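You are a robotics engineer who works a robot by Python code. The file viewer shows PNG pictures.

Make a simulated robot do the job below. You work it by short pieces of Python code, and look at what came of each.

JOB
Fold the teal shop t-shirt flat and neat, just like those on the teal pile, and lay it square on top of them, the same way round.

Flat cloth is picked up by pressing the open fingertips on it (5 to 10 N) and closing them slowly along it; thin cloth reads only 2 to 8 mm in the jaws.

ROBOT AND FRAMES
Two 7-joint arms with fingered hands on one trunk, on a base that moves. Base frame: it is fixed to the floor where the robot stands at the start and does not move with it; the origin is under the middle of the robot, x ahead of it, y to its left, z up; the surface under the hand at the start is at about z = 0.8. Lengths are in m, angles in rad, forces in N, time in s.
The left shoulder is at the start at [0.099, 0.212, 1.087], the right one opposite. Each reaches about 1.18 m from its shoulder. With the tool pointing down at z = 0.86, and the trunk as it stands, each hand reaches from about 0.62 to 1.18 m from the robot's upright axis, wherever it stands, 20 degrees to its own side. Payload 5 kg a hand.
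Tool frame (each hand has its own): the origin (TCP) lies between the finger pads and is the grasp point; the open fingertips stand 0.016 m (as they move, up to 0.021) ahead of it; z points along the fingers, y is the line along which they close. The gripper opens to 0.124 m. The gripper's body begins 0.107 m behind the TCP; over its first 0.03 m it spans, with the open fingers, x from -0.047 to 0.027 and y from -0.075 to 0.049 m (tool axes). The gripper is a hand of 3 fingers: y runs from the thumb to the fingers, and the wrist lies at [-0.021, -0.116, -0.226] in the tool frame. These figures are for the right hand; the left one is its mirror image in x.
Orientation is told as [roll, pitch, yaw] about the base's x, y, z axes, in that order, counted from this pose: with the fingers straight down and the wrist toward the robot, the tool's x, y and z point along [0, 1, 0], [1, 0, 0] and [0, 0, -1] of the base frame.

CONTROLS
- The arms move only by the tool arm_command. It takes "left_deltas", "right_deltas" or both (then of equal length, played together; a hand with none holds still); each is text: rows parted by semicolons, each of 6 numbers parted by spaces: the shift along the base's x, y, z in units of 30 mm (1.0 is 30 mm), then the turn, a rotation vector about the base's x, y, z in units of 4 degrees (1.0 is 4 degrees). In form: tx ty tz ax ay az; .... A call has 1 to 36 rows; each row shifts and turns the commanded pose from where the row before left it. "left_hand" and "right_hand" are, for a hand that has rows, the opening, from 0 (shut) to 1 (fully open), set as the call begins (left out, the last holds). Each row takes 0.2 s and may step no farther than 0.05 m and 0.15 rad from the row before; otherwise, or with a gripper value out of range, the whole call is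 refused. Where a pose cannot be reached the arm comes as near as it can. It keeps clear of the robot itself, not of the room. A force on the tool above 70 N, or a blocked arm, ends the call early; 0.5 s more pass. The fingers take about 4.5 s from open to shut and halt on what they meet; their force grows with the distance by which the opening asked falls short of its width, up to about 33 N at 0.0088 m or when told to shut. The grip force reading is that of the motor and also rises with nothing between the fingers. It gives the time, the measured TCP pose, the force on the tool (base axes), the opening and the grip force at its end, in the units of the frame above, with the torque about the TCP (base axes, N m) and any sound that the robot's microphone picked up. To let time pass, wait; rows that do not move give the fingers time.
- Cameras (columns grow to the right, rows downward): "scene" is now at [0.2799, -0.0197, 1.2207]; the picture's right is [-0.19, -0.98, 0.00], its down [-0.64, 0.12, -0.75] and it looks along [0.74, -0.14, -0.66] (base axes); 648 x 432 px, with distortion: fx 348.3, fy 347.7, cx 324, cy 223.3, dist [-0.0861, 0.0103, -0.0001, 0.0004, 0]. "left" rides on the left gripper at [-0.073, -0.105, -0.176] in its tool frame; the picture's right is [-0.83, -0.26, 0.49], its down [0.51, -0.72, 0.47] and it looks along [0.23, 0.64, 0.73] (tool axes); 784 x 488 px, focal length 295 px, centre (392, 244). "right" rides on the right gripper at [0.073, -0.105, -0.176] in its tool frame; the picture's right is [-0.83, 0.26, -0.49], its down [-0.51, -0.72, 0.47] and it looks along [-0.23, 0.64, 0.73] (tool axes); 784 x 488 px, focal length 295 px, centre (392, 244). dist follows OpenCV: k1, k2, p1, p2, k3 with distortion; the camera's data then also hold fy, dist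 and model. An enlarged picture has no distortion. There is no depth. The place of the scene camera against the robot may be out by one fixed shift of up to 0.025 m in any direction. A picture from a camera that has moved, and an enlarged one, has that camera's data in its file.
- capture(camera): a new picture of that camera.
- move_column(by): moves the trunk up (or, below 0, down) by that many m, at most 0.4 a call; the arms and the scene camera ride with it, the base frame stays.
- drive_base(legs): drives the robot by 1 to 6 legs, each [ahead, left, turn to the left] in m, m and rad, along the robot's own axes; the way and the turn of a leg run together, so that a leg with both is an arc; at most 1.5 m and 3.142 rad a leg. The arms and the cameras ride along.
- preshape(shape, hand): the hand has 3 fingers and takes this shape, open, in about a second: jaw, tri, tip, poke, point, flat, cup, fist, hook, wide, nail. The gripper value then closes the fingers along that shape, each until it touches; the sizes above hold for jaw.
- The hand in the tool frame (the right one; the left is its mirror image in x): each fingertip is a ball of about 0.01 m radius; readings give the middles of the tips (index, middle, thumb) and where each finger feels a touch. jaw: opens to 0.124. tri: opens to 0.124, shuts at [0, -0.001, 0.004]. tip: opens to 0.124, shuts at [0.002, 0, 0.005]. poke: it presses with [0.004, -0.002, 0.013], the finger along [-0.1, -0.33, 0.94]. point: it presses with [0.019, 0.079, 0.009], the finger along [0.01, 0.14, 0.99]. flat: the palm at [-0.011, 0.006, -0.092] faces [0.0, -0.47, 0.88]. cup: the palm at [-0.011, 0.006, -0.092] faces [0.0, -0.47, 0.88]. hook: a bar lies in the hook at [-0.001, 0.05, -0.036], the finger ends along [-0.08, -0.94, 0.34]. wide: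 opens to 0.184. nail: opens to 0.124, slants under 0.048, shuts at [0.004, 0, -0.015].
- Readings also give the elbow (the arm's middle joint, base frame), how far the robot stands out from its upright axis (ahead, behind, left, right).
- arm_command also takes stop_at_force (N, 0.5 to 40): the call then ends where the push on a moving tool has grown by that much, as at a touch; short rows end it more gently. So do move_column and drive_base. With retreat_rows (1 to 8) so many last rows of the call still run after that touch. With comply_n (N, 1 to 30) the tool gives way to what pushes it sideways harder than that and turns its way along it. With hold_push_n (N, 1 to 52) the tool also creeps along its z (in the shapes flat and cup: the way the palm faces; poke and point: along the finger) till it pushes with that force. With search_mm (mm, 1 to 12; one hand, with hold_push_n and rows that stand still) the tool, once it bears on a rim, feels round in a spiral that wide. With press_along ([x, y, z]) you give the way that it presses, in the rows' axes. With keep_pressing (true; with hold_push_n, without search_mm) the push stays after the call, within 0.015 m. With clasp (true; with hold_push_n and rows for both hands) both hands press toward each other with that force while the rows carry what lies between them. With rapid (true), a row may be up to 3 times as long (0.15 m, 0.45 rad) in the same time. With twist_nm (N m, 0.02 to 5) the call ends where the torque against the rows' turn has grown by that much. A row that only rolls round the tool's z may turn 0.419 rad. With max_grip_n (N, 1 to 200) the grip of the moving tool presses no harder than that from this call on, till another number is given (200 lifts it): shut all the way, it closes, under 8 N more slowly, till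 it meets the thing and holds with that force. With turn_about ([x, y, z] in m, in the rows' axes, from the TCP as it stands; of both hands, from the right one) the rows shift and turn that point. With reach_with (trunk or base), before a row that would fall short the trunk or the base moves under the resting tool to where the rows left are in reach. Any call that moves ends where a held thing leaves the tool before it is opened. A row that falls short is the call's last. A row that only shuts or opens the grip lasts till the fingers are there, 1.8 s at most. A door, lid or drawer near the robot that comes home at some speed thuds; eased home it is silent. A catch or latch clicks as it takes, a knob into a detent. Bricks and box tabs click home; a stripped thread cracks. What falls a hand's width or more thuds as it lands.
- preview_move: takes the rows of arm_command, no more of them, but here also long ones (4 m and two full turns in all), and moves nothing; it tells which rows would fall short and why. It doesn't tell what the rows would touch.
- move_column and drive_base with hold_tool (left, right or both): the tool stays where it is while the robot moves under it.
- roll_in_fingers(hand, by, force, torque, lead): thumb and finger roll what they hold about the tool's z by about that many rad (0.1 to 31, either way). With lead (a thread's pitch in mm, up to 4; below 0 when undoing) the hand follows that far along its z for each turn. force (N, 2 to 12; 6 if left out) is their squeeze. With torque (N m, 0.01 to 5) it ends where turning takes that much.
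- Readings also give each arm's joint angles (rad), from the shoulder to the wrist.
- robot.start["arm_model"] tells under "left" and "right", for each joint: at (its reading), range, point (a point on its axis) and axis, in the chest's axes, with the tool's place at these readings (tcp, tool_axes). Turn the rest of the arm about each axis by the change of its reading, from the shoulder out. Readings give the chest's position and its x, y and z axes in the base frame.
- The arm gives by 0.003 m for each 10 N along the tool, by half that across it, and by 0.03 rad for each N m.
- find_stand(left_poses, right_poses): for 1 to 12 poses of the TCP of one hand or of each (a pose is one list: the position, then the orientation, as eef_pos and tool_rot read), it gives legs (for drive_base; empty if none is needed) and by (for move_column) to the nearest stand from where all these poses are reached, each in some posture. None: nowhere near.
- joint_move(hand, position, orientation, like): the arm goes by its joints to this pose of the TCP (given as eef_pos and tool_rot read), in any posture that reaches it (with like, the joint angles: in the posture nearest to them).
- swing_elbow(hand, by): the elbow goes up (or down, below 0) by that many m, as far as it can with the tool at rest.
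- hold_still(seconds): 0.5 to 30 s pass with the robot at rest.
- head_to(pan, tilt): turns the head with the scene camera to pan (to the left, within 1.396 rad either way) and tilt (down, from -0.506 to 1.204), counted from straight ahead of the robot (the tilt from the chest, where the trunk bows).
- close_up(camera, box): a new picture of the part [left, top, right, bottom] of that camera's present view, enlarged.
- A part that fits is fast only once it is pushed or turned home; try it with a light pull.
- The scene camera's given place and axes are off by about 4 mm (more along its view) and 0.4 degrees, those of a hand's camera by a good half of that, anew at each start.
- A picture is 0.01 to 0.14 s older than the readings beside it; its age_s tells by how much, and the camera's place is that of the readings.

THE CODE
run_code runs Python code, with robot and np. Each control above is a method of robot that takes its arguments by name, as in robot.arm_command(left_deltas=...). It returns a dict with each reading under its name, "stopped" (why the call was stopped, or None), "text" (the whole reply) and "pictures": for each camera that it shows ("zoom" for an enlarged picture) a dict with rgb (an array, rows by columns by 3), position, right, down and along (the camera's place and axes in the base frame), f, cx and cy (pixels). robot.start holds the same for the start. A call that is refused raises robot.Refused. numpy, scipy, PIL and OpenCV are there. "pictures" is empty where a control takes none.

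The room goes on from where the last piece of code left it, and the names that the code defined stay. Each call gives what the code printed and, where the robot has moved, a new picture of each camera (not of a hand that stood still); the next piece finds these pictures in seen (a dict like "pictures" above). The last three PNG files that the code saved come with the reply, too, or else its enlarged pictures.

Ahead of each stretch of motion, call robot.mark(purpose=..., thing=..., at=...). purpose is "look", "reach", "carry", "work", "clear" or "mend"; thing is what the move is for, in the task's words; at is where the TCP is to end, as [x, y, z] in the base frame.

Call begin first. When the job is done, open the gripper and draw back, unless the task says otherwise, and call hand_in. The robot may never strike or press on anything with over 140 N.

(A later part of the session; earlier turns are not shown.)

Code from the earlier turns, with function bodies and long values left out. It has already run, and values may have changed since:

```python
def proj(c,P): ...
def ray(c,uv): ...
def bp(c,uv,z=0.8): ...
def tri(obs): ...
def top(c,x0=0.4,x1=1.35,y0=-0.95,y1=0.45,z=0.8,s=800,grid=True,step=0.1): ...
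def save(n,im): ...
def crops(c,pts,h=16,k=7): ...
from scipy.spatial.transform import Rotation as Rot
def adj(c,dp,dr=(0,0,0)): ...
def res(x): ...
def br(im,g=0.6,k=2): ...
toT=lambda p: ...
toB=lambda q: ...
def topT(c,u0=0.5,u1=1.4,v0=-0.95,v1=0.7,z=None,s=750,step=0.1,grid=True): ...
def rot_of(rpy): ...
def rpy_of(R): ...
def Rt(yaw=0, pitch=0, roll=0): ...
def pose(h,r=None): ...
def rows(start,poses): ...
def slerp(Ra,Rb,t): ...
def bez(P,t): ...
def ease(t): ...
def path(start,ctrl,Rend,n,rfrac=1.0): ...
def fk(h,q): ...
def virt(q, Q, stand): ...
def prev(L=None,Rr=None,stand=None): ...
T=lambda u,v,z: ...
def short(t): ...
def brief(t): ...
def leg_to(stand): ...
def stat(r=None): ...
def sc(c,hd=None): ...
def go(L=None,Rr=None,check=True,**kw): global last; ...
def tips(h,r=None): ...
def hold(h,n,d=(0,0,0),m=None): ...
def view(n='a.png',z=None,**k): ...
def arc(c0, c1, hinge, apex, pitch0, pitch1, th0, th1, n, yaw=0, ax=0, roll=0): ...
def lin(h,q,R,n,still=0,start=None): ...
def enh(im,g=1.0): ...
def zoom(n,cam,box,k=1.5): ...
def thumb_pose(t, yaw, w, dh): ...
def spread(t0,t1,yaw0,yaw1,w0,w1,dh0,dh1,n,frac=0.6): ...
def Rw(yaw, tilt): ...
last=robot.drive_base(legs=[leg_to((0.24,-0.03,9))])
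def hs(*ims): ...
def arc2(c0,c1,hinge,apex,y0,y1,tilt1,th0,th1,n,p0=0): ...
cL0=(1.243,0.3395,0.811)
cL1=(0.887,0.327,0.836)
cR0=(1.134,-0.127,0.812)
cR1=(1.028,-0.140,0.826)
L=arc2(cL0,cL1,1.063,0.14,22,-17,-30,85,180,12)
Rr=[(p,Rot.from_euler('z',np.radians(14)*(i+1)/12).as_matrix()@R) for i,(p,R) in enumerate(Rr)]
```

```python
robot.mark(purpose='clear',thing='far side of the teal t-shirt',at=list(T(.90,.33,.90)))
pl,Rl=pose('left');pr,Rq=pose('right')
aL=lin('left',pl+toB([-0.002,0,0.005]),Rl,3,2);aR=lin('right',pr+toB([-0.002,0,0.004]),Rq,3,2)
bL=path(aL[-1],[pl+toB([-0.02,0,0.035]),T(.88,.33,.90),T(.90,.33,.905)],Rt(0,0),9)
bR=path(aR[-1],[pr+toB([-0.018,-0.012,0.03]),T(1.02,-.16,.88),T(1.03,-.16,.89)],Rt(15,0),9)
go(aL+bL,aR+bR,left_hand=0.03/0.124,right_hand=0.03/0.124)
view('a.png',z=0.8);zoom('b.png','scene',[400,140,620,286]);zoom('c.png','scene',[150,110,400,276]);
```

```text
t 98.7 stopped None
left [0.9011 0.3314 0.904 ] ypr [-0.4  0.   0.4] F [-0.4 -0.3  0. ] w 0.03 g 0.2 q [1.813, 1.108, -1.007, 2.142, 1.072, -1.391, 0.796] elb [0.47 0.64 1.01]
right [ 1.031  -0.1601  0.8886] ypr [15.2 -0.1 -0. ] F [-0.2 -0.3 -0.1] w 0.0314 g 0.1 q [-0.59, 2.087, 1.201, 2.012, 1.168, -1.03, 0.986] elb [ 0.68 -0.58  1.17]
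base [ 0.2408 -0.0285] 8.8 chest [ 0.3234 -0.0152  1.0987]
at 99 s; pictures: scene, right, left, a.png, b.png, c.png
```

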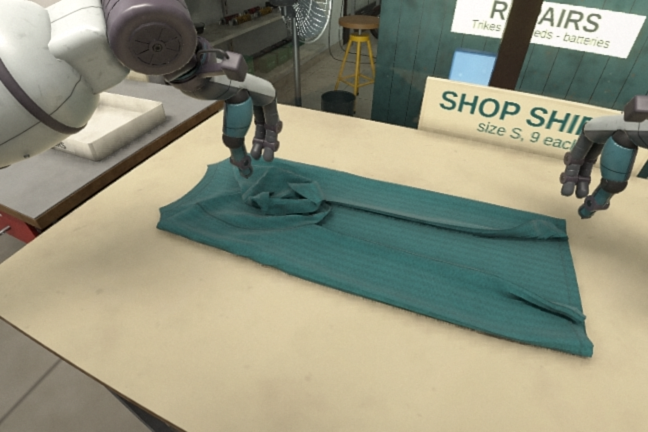

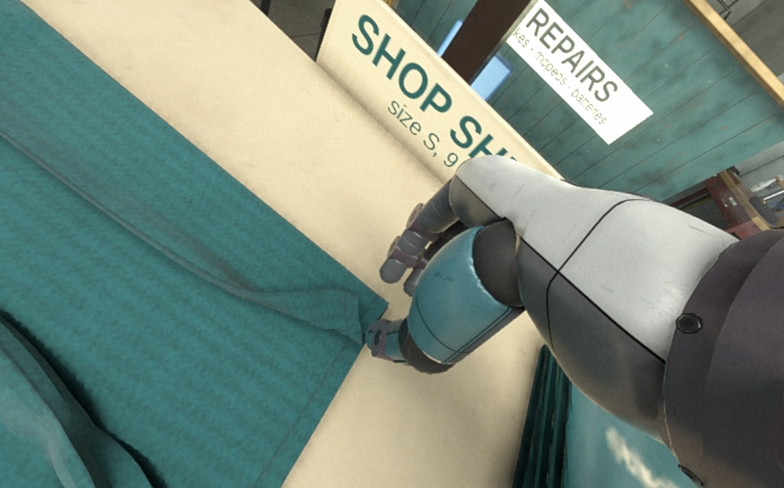

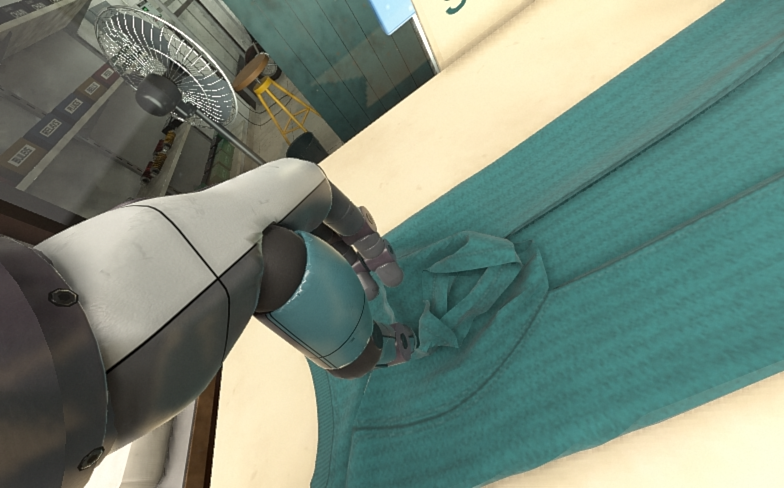

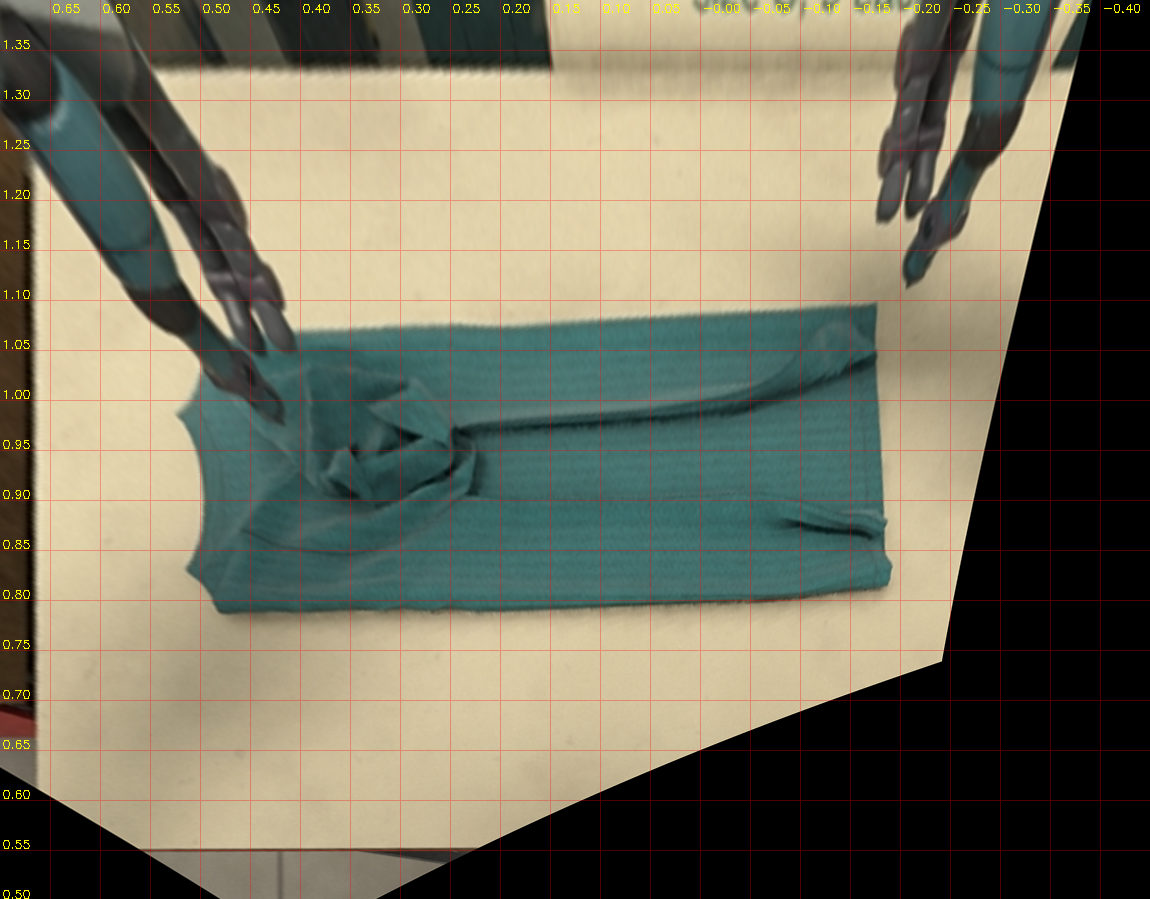

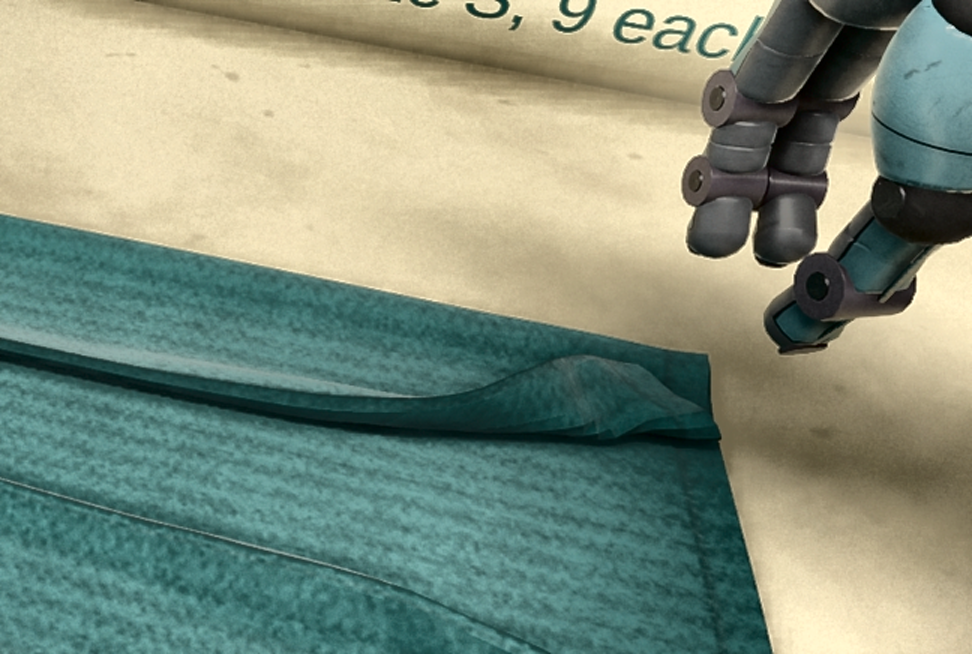

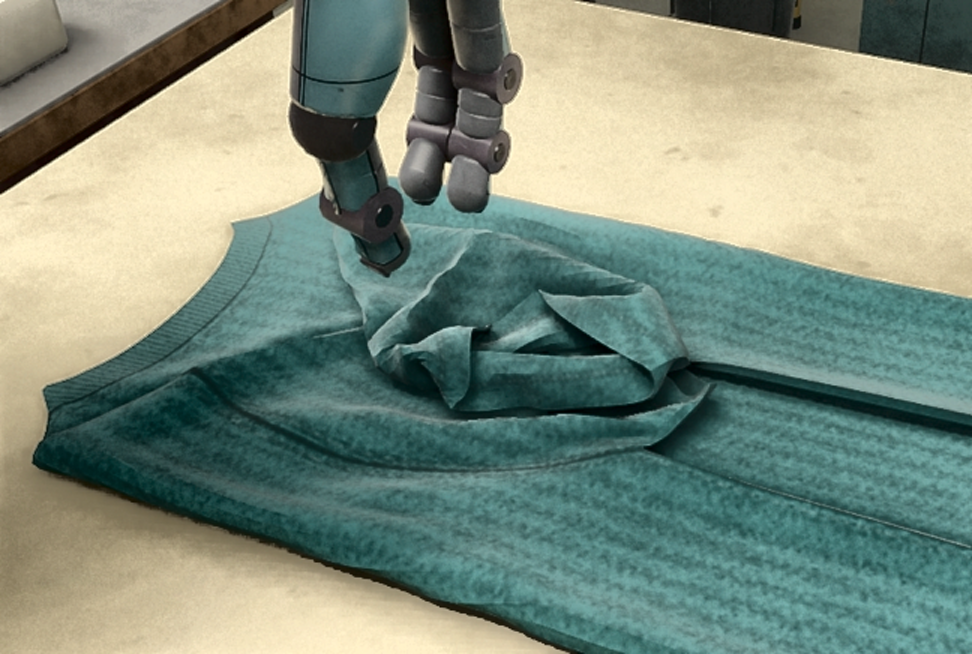

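```python
zl=zoom('a.png','left',[370,210,580,380]);zs=zoom('b.png','scene',[230,155,338,227],2)
cl=robot.capture(camera='left')['pictures']['left']
save('c.png',enh(topT(cl,0.8,1.1,0.16,0.5,0.825,3000,0.02)))
```

```text
at 99 s; pictures: a.png, b.png, c.png
```

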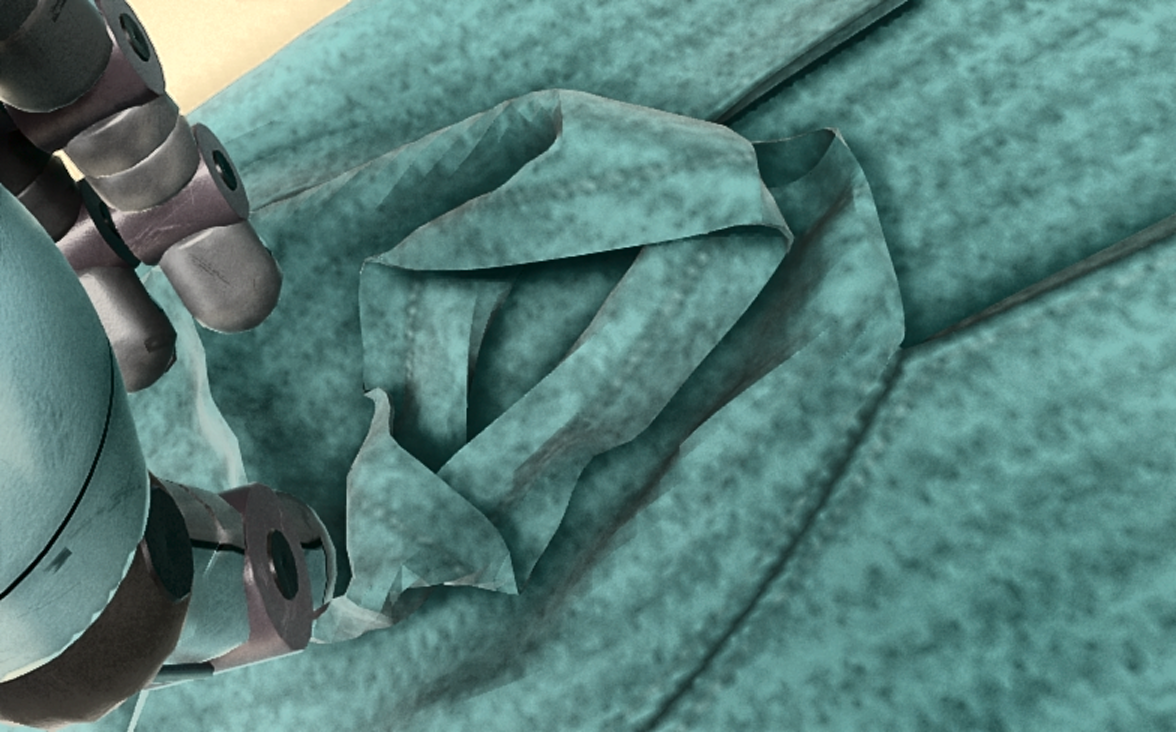

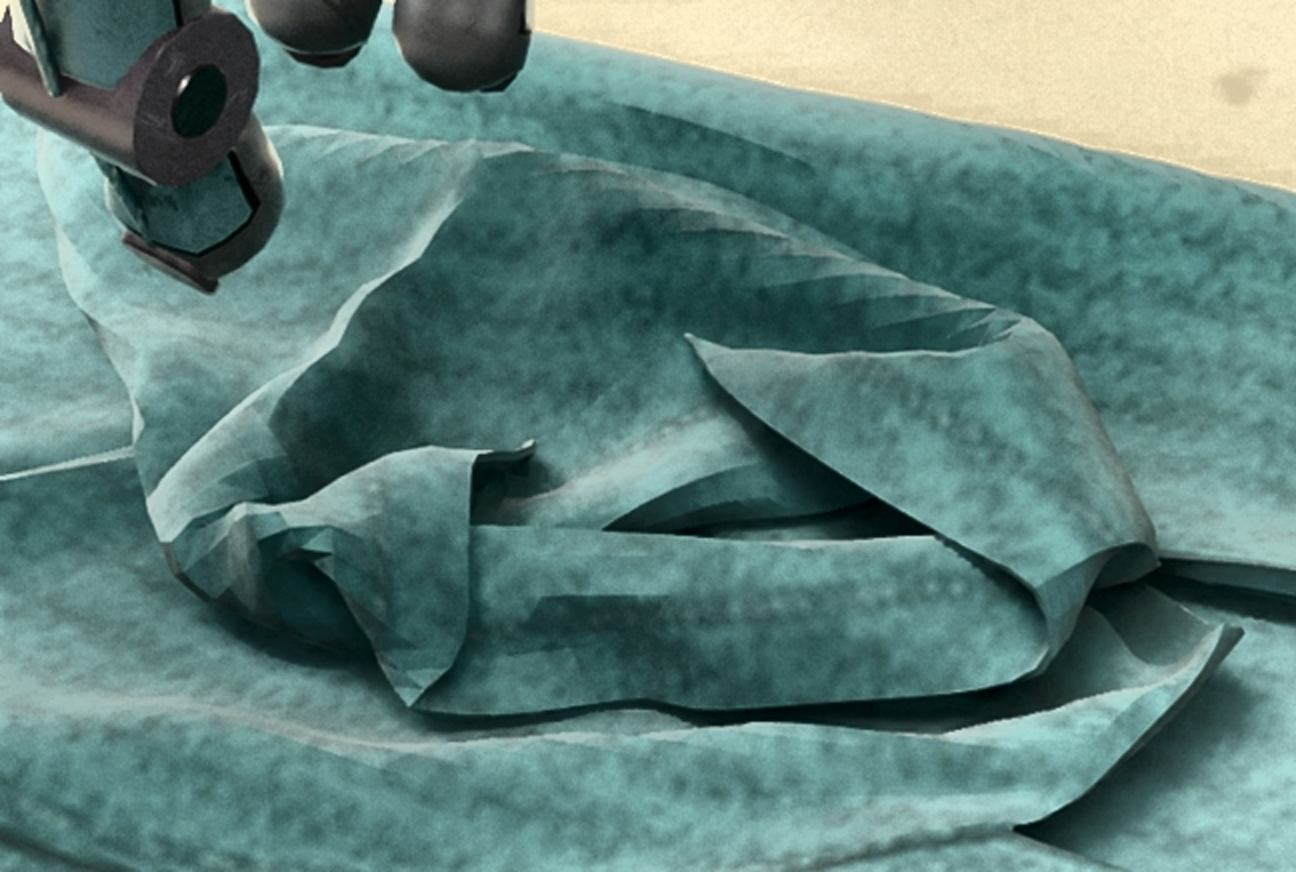

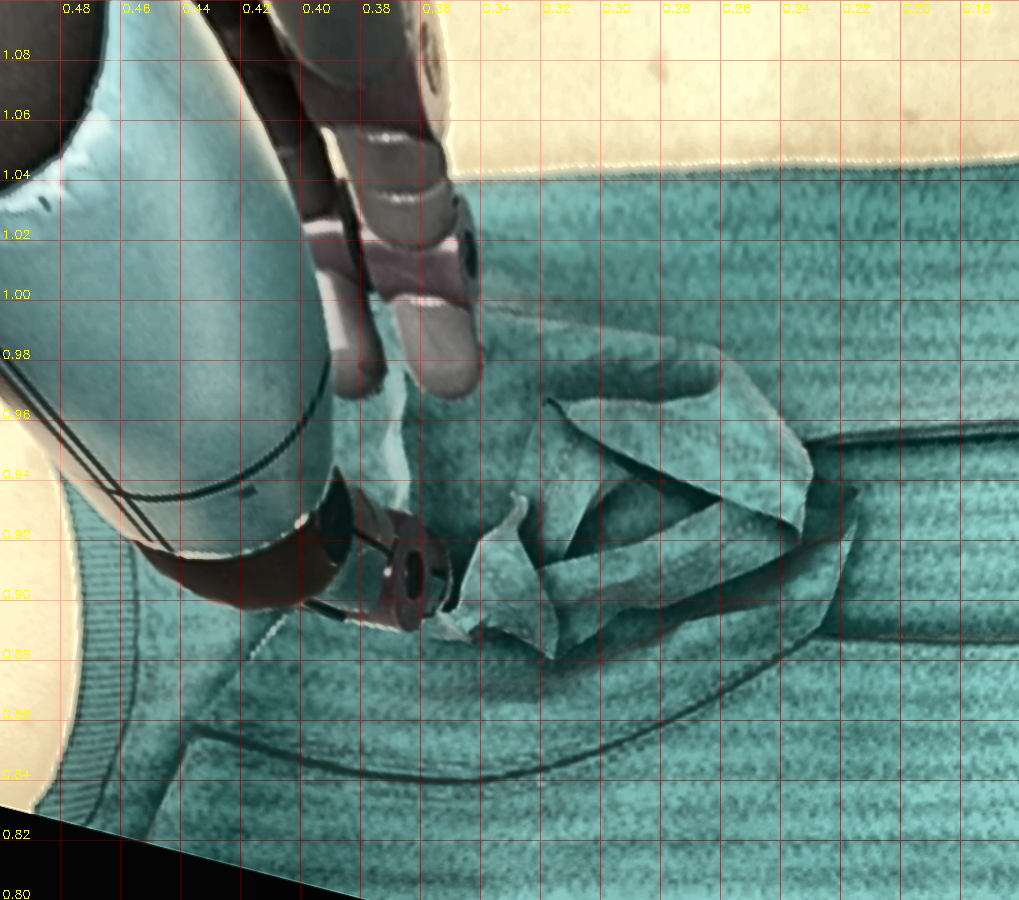

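```python
zr=zoom('a.png','right',[200,230,410,380]);zs2=zoom('b.png','scene',[472,190,580,262],2)
cr=robot.capture(camera='right')['pictures']['right']
save('c.png',enh(topT(cr,0.9,1.14,-0.22,0.1,0.815,3000,0.02)))
```

```text
at 99 s; pictures: a.png, b.png, c.png
```

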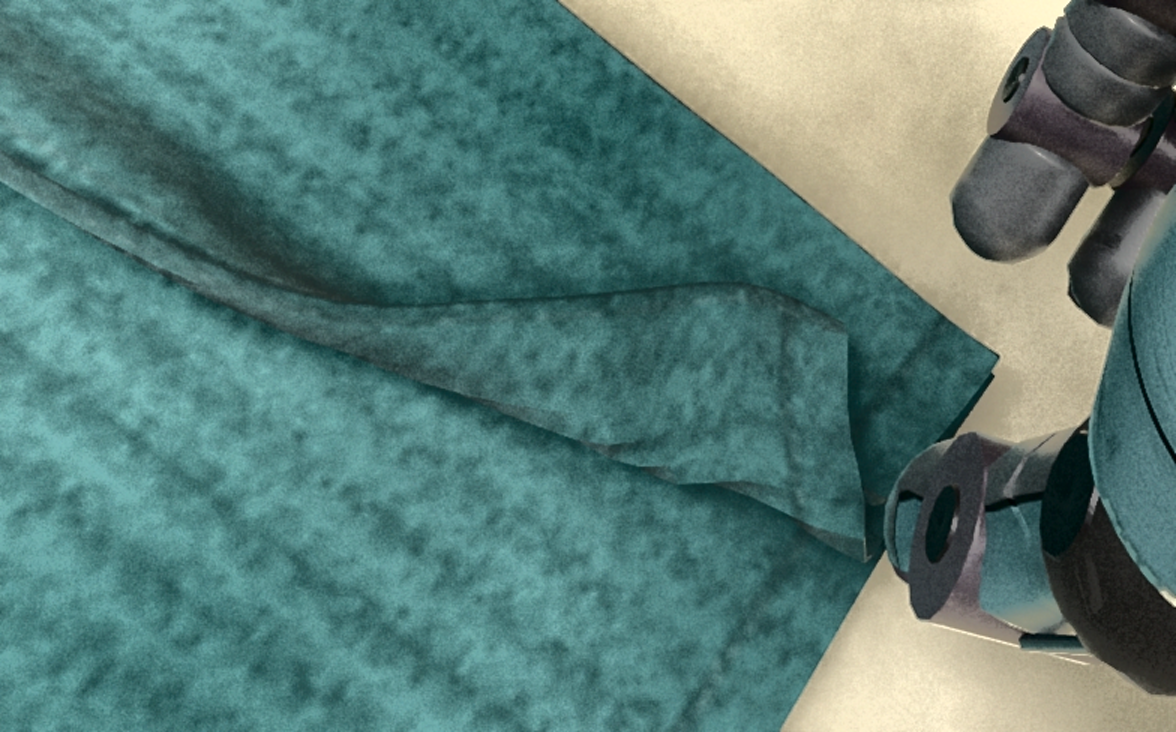

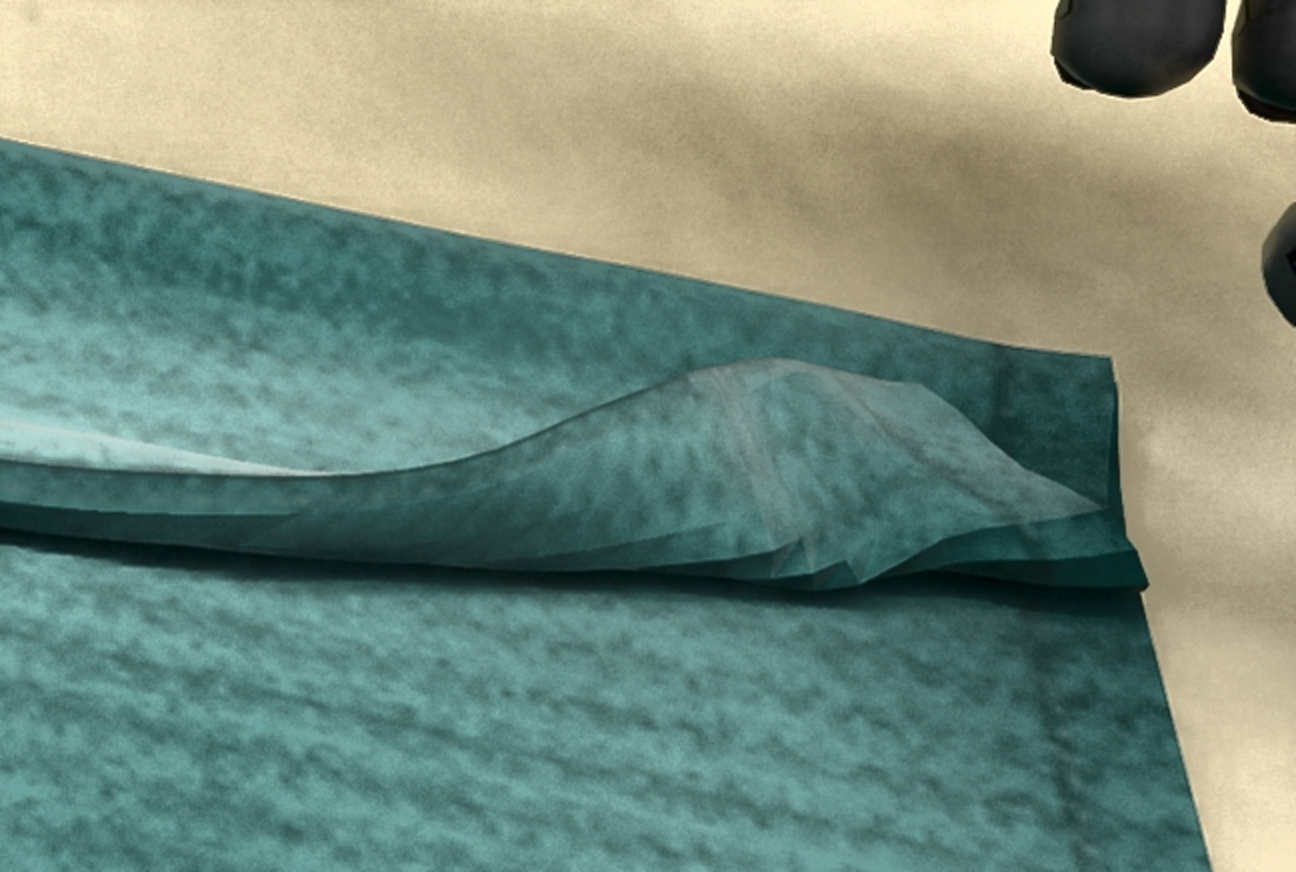

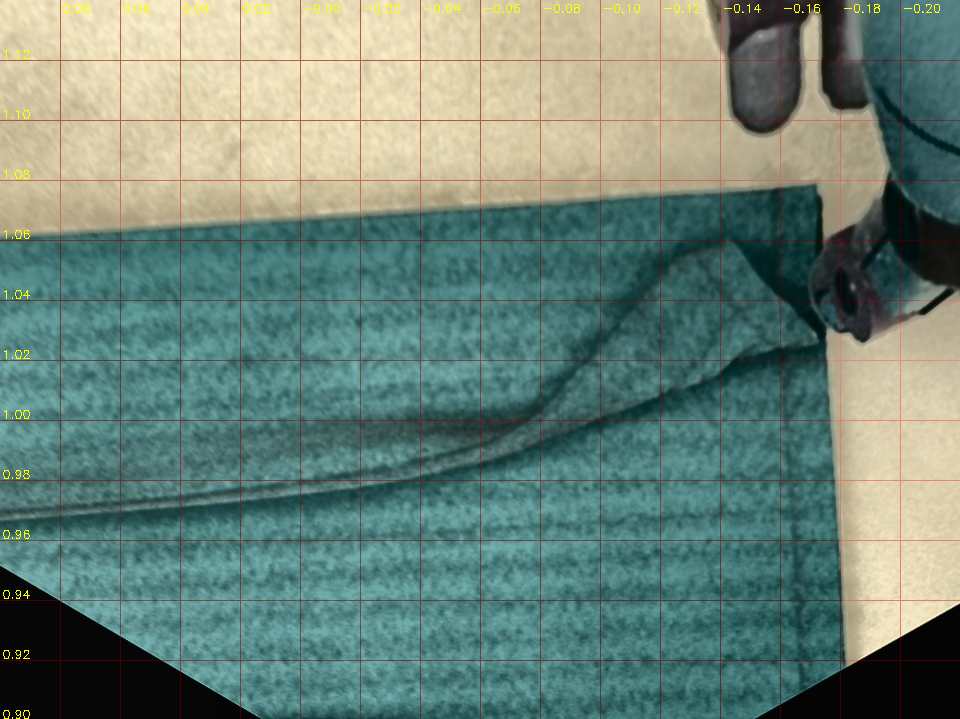

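```python
for nm,a,b in [('lower corner',(365,260),(688,335)),('tip',(375,390),(533,441)),('tip base',(517,594),(415,706)),('under fold',(555,92),(1020,318)),('pit',(790,240),(1045,660)),('near cuff',(835,130),(1240,630))]:
    p,e=tri([(zl,np.array(a)/1.5),(zs,np.array(b)/2)]);print(nm,toT(p),np.round(e,4))
for nm,a,b in [('ear tip',(847,333),(920,384)),('ear top',(745,284),(770,359)),('ear hem',(866,558),(1105,510)),('far corner',(999,356),(1112,358))]:
    p,e=tri([(zr,np.array(a)/1.5),(zs2,np.array(b)/2)]);print(nm,toT(p),np.round(e,4))
```

```text
lower corner [0.9671 0.3179 0.823 ] [0.0005 0.0005]
tip [0.9367 0.3288 0.8198] [0.0005 0.0005]
tip base [0.8839 0.3192 0.8111] [0.0005 0.0005]
under fold [0.9647 0.2588 0.8449] [0.0014 0.0014]
pit [0.9191 0.2346 0.8216] [0.0013 0.0013]
near cuff [0.9382 0.2131 0.8193] [0.0004 0.0004]
ear tip [ 1.0626 -0.1448  0.8103] [0.0011 0.0011]
ear top [ 1.0534 -0.1224  0.8145] [0.0016 0.0016]
ear hem [ 1.0259 -0.1668  0.8215] [0.0059 0.0059]
far corner [ 1.0844 -0.1736  0.8084] [0.0011 0.0011]
at 99 s; pictures: none, as the robot has not moved
```

```python
q=T(.940,.254,.838);R=Rt(-65,0)
print(brief(prev([(q+[0,0,.04],R),(q,R),(T(.925,.232,.845),Rt(-85,10)),(T(.912,.214,.836),Rt(-105,25))])))
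robot.mark(purpose='mend',thing='turned-back far cuff of the teal t-shirt',at=list(q))
go(path(pose('left'),[T(.925,.28,.905),q+[0,0,.05],q],R,11),None,left_hand=0.036/0.124,max_grip_n=200)
print(tips('left'))
zs=zoom('a.png','scene',[225,130,375,230]);zoom('b.png','left',[330,220,540,380]);
```

```text
OK
t 101.8 stopped None
left [0.94   0.2537 0.8382] ypr [-64.8  -0.2   0.1] F [-0.4 -0.   0.4] w 0.035 g 0.1 q [1.761, 0.915, -1.028, 1.806, 1.656, -1.23, -0.508] elb [0.54 0.6  0.97]
right [ 1.0309 -0.1601  0.8886] ypr [15.2 -0.1 -0. ] F [-0.   0.1  0.1] w 0.0314 g 0.1 q [-0.588, 2.086, 1.203, 2.012, 1.169, -1.03, 0.986] elb [ 0.68 -0.58  1.16]
base [ 0.2408 -0.0285] 8.8 chest [ 0.3233 -0.0153  1.0975]
[[0.9439 0.2262 0.8328]
 [0.9667 0.2356 0.833 ]
 [0.9278 0.2798 0.8348]]
at 102 s; pictures: scene, left, a.png, b.png
```

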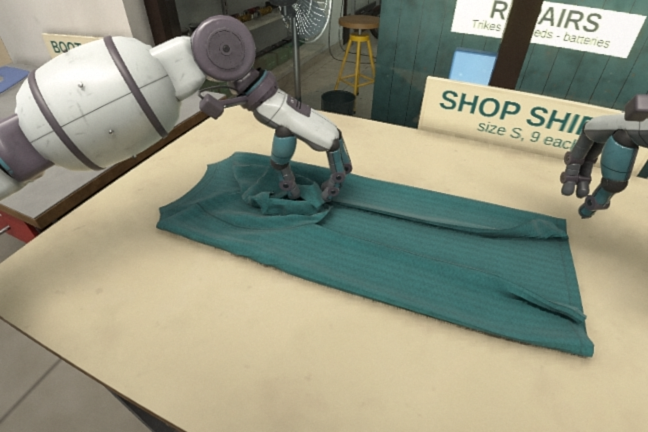

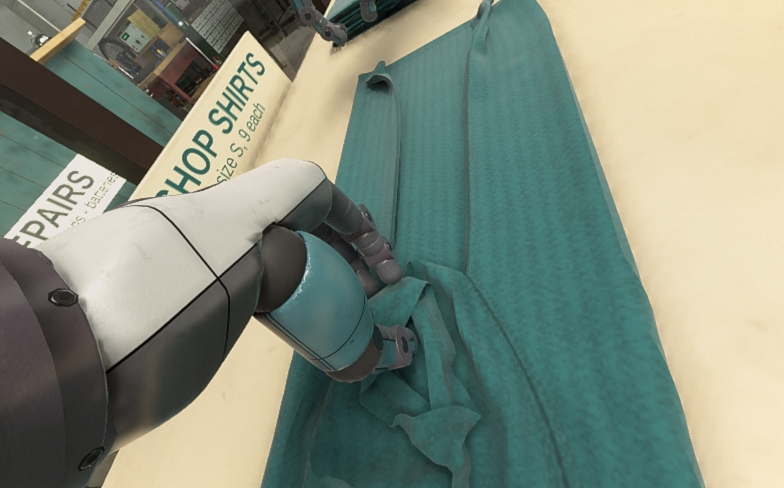

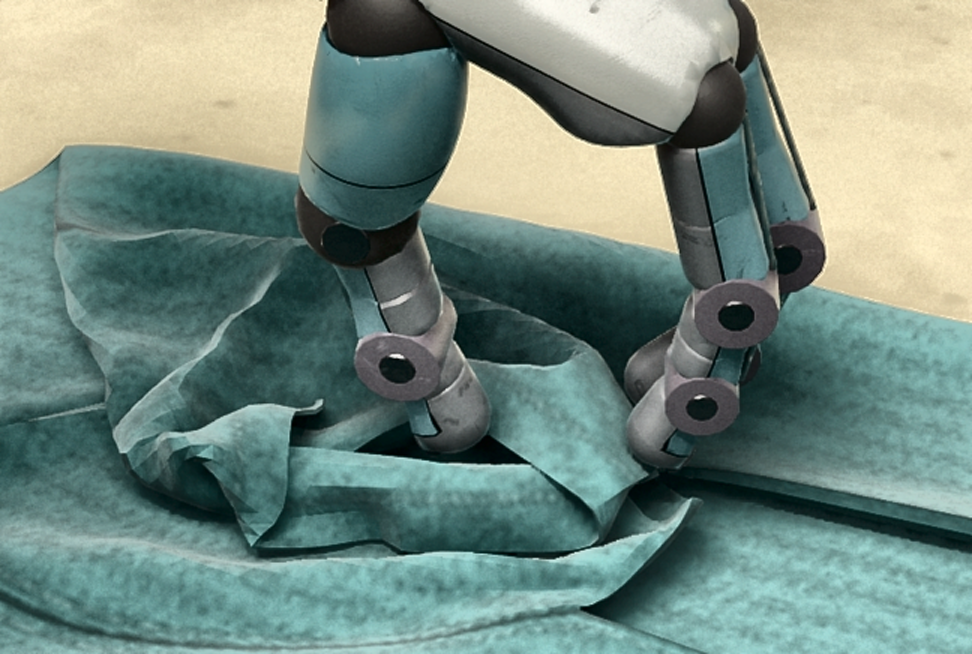

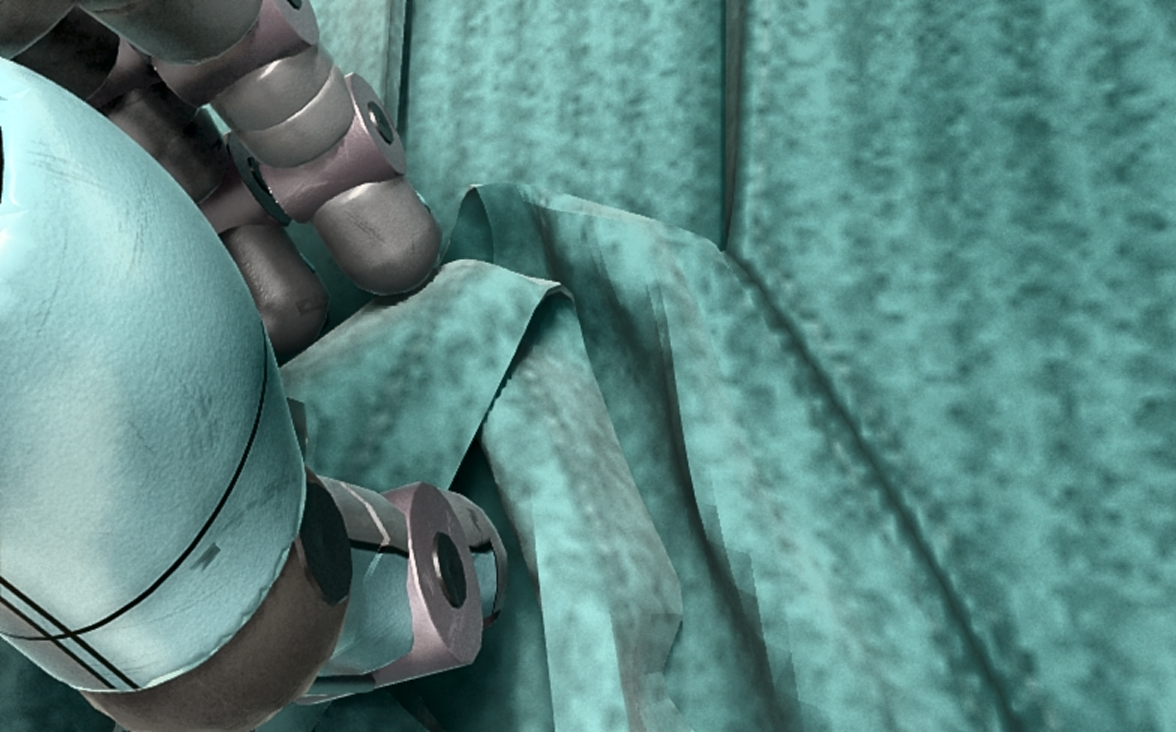

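```python
go(hold('left',8,(0.002,-0.008,-0.003),5),None,left_hand=0,max_grip_n=12,check=False)
zs=zoom('a.png','scene',[225,130,375,230])
go(path(pose('left'),[T(.932,.232,.848),T(.918,.218,.842),T(.912,.213,.835)],Rt(-105,25),8),None)
zs=zoom('b.png','scene',[215,130,385,243]);
```

```text
t 103.9 stopped None
left [0.9417 0.2457 0.836 ] ypr [-64.7  -0.2   0.1] F [-0.4 -0.   0. ] w 0.0 g 12.2 q [1.761, 0.902, -1.03, 1.808, 1.646, -1.229, -0.494] elb [0.55 0.59 0.96]
right [ 1.0308 -0.1602  0.8887] ypr [15.2 -0.1 -0. ] F [-0.1  0.1  0. ] w 0.0314 g 0.1 q [-0.588, 2.086, 1.203, 2.012, 1.169, -1.03, 0.986] elb [ 0.68 -0.58  1.16]
base [ 0.2408 -0.0285] 8.8 chest [ 0.3233 -0.0153  1.0975]
t 106.0 stopped None
left [0.9119 0.2131 0.8352] ypr [-105.2   25.4   -0.4] F [-0.1  0.9 -0.1] w 0.0 g 12.2 q [1.939, 0.695, -1.218, 1.798, 1.58, -1.672, -0.908] elb [0.64 0.53 1.  ]
right [ 1.0314 -0.1609  0.889 ] ypr [15.2 -0.1 -0. ] F [-0.1 -0.   0.3] w 0.0314 g 0.1 q [-0.588, 2.086, 1.201, 2.011, 1.168, -1.03, 0.986] elb [ 0.68 -0.58  1.17]
base [ 0.2408 -0.0285] 8.8 chest [ 0.3232 -0.0156  1.0985]
at 106 s; pictures: scene, left, a.png, b.png
```

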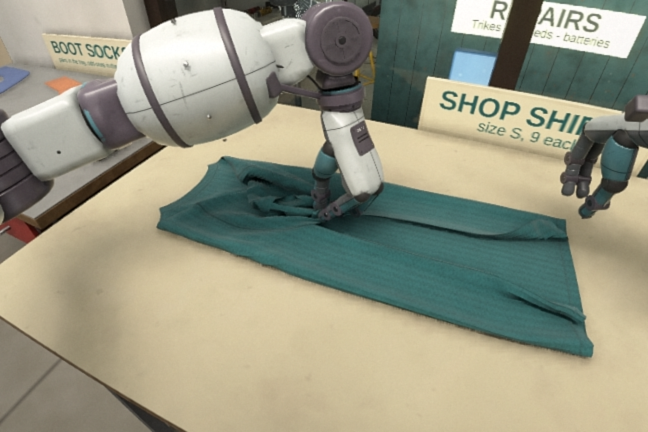

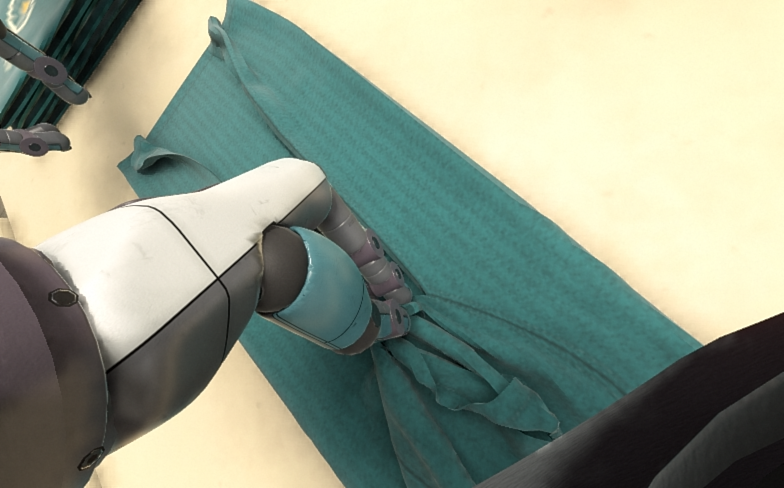

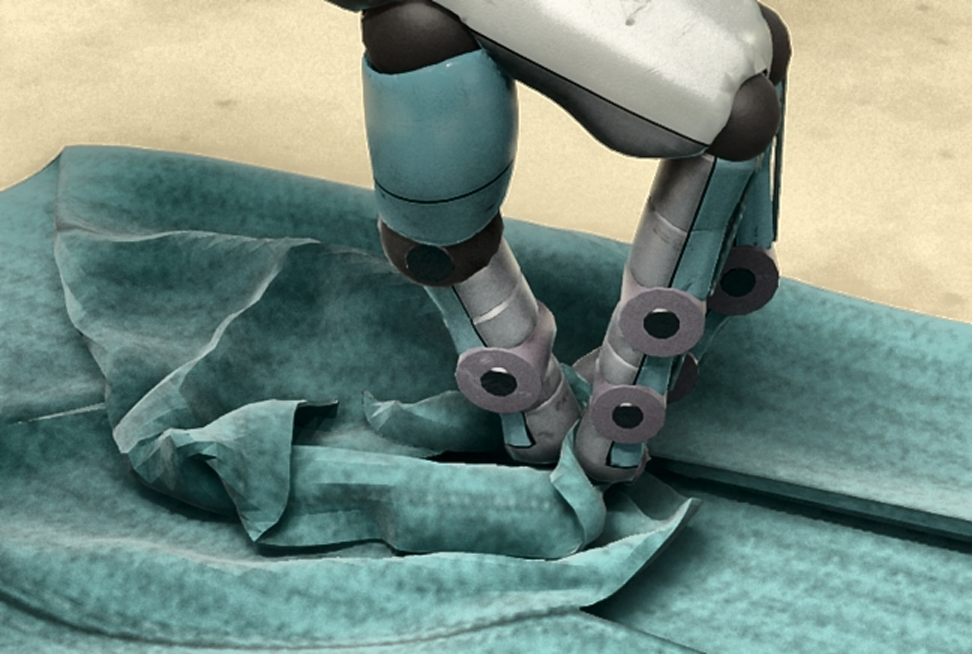

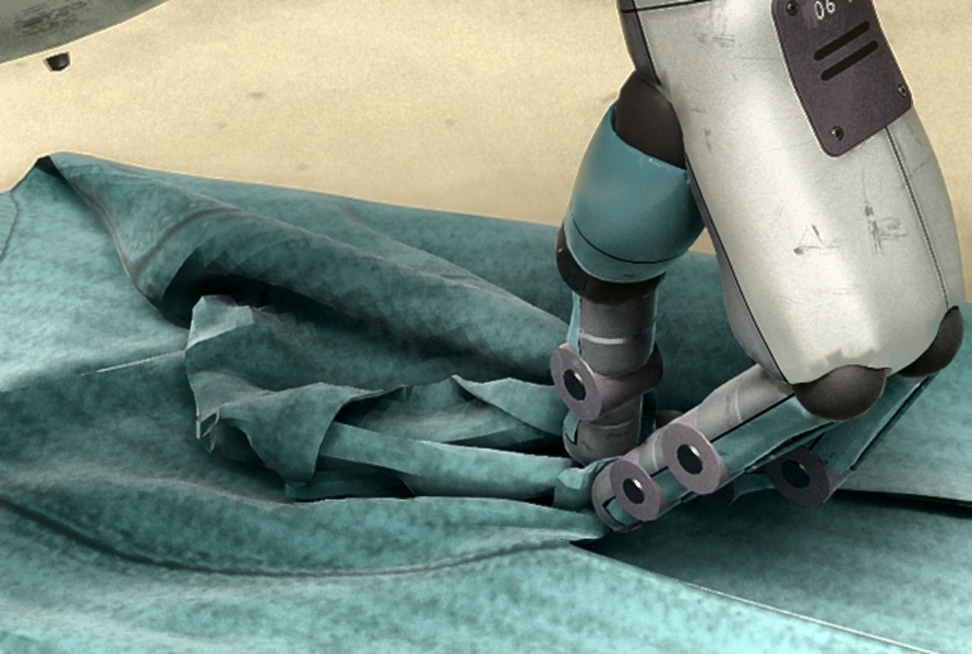

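```python
view('a.png',z=0.8,v0=-0.25,v1=0.6,u0=0.7,u1=1.2,s=1400);zoom('b.png','left',[330,270,600,488]);zs=zoom('c.png','scene',[190,135,340,235],2)
```

```text
at 106 s; pictures: a.png, b.png, c.png
```

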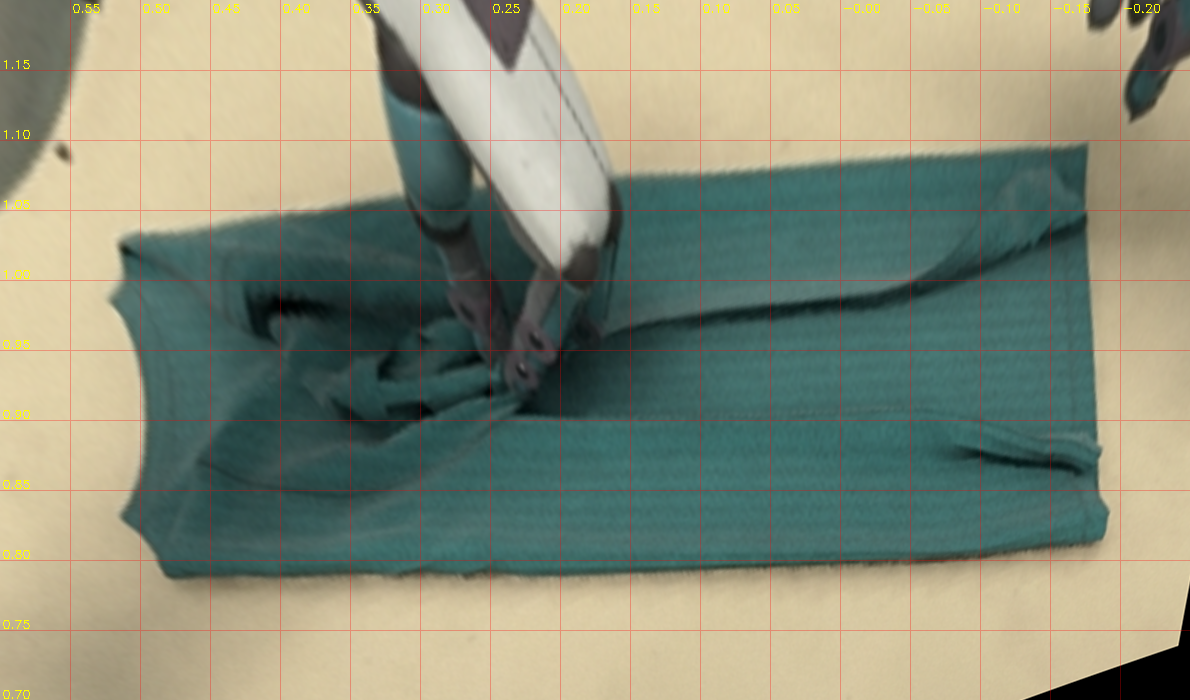

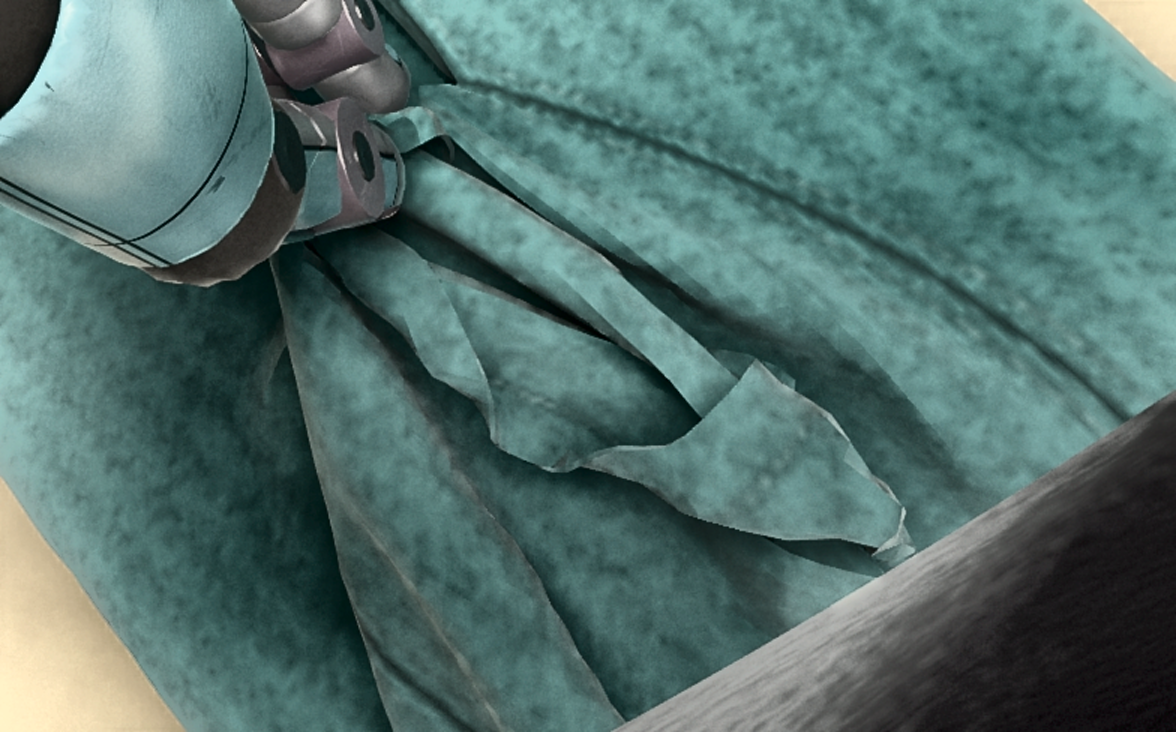

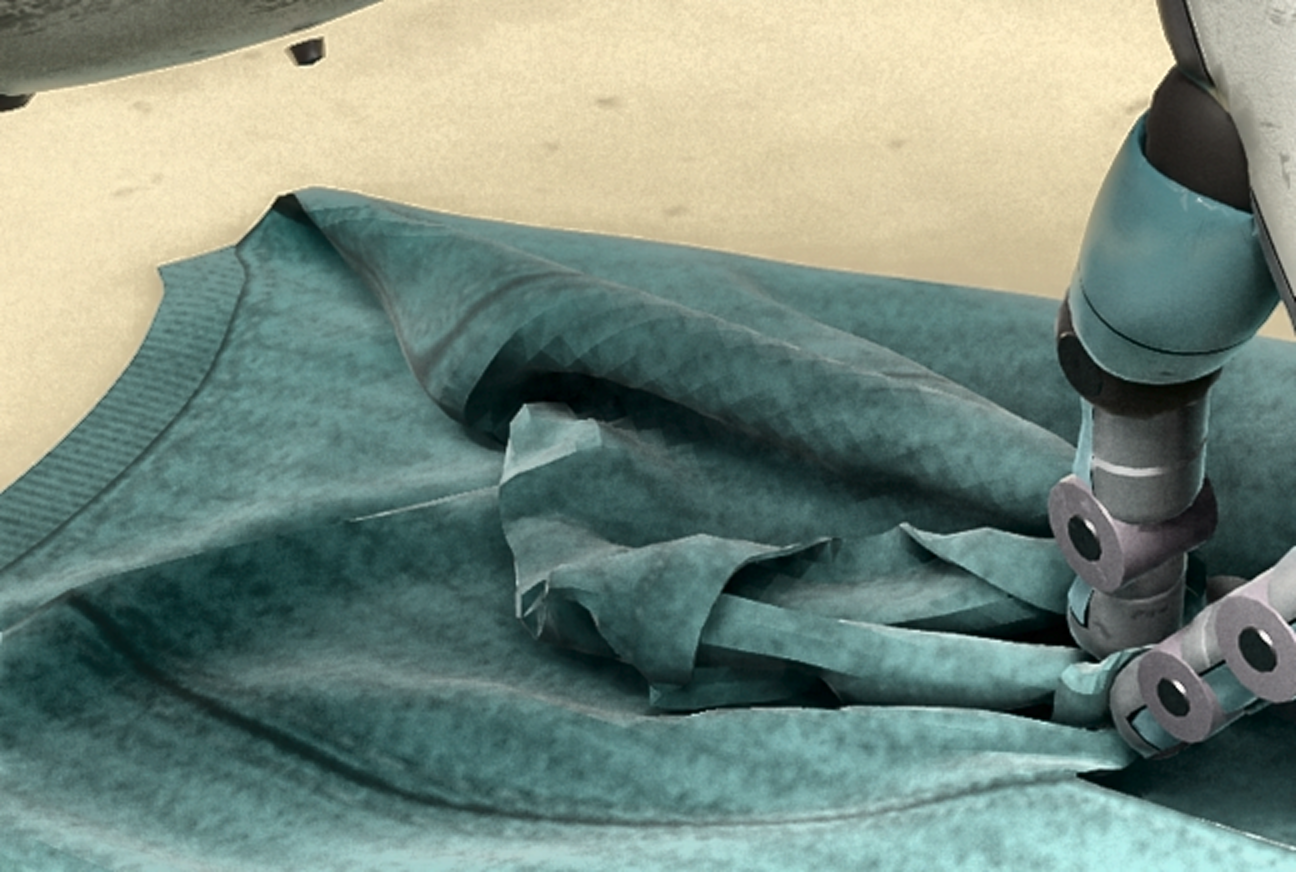

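```python
robot.mark(purpose='mend',thing='far sleeve of the teal t-shirt',at=list(T(.92,.335,.885)))
a=lin('left',T(.918,.220,.842),Rt(-102,18),3,2)
b=path(a[-1],[T(.918,.22,.885),T(.92,.30,.895),T(.915,.345,.89)],Rt(-75,0),8)
go(a+b,None,left_hand=0.028/0.124,max_grip_n=200)
zl=zoom('a.png','left',[330,200,600,400]);zs=zoom('b.png','scene',[225,155,333,227],2)
cl=robot.capture(camera='left')['pictures']['left']
save('c.png',enh(topT(cl,0.8,1.1,0.16,0.5,0.825,3000,0.02)))
```

```text
t 109.2 stopped None
left [0.9148 0.3457 0.8902] ypr [-75.   -0.3   0.1] F [-0.4 -0.1  0. ] w 0.0293 g 0.0 q [1.803, 1.014, -0.965, 1.717, 1.874, -1.407, -0.817] elb [0.51 0.62 1.  ]
right [ 1.0312 -0.1609  0.8891] ypr [15.1 -0.1  0. ] F [-0.3 -0.   0.1] w 0.0314 g 0.0 q [-0.588, 2.086, 1.201, 2.011, 1.169, -1.03, 0.984] elb [ 0.68 -0.58  1.16]
base [ 0.2408 -0.0285] 8.8 chest [ 0.3231 -0.0154  1.098 ]
at 109 s; pictures: scene, left, a.png, b.png, c.png
```

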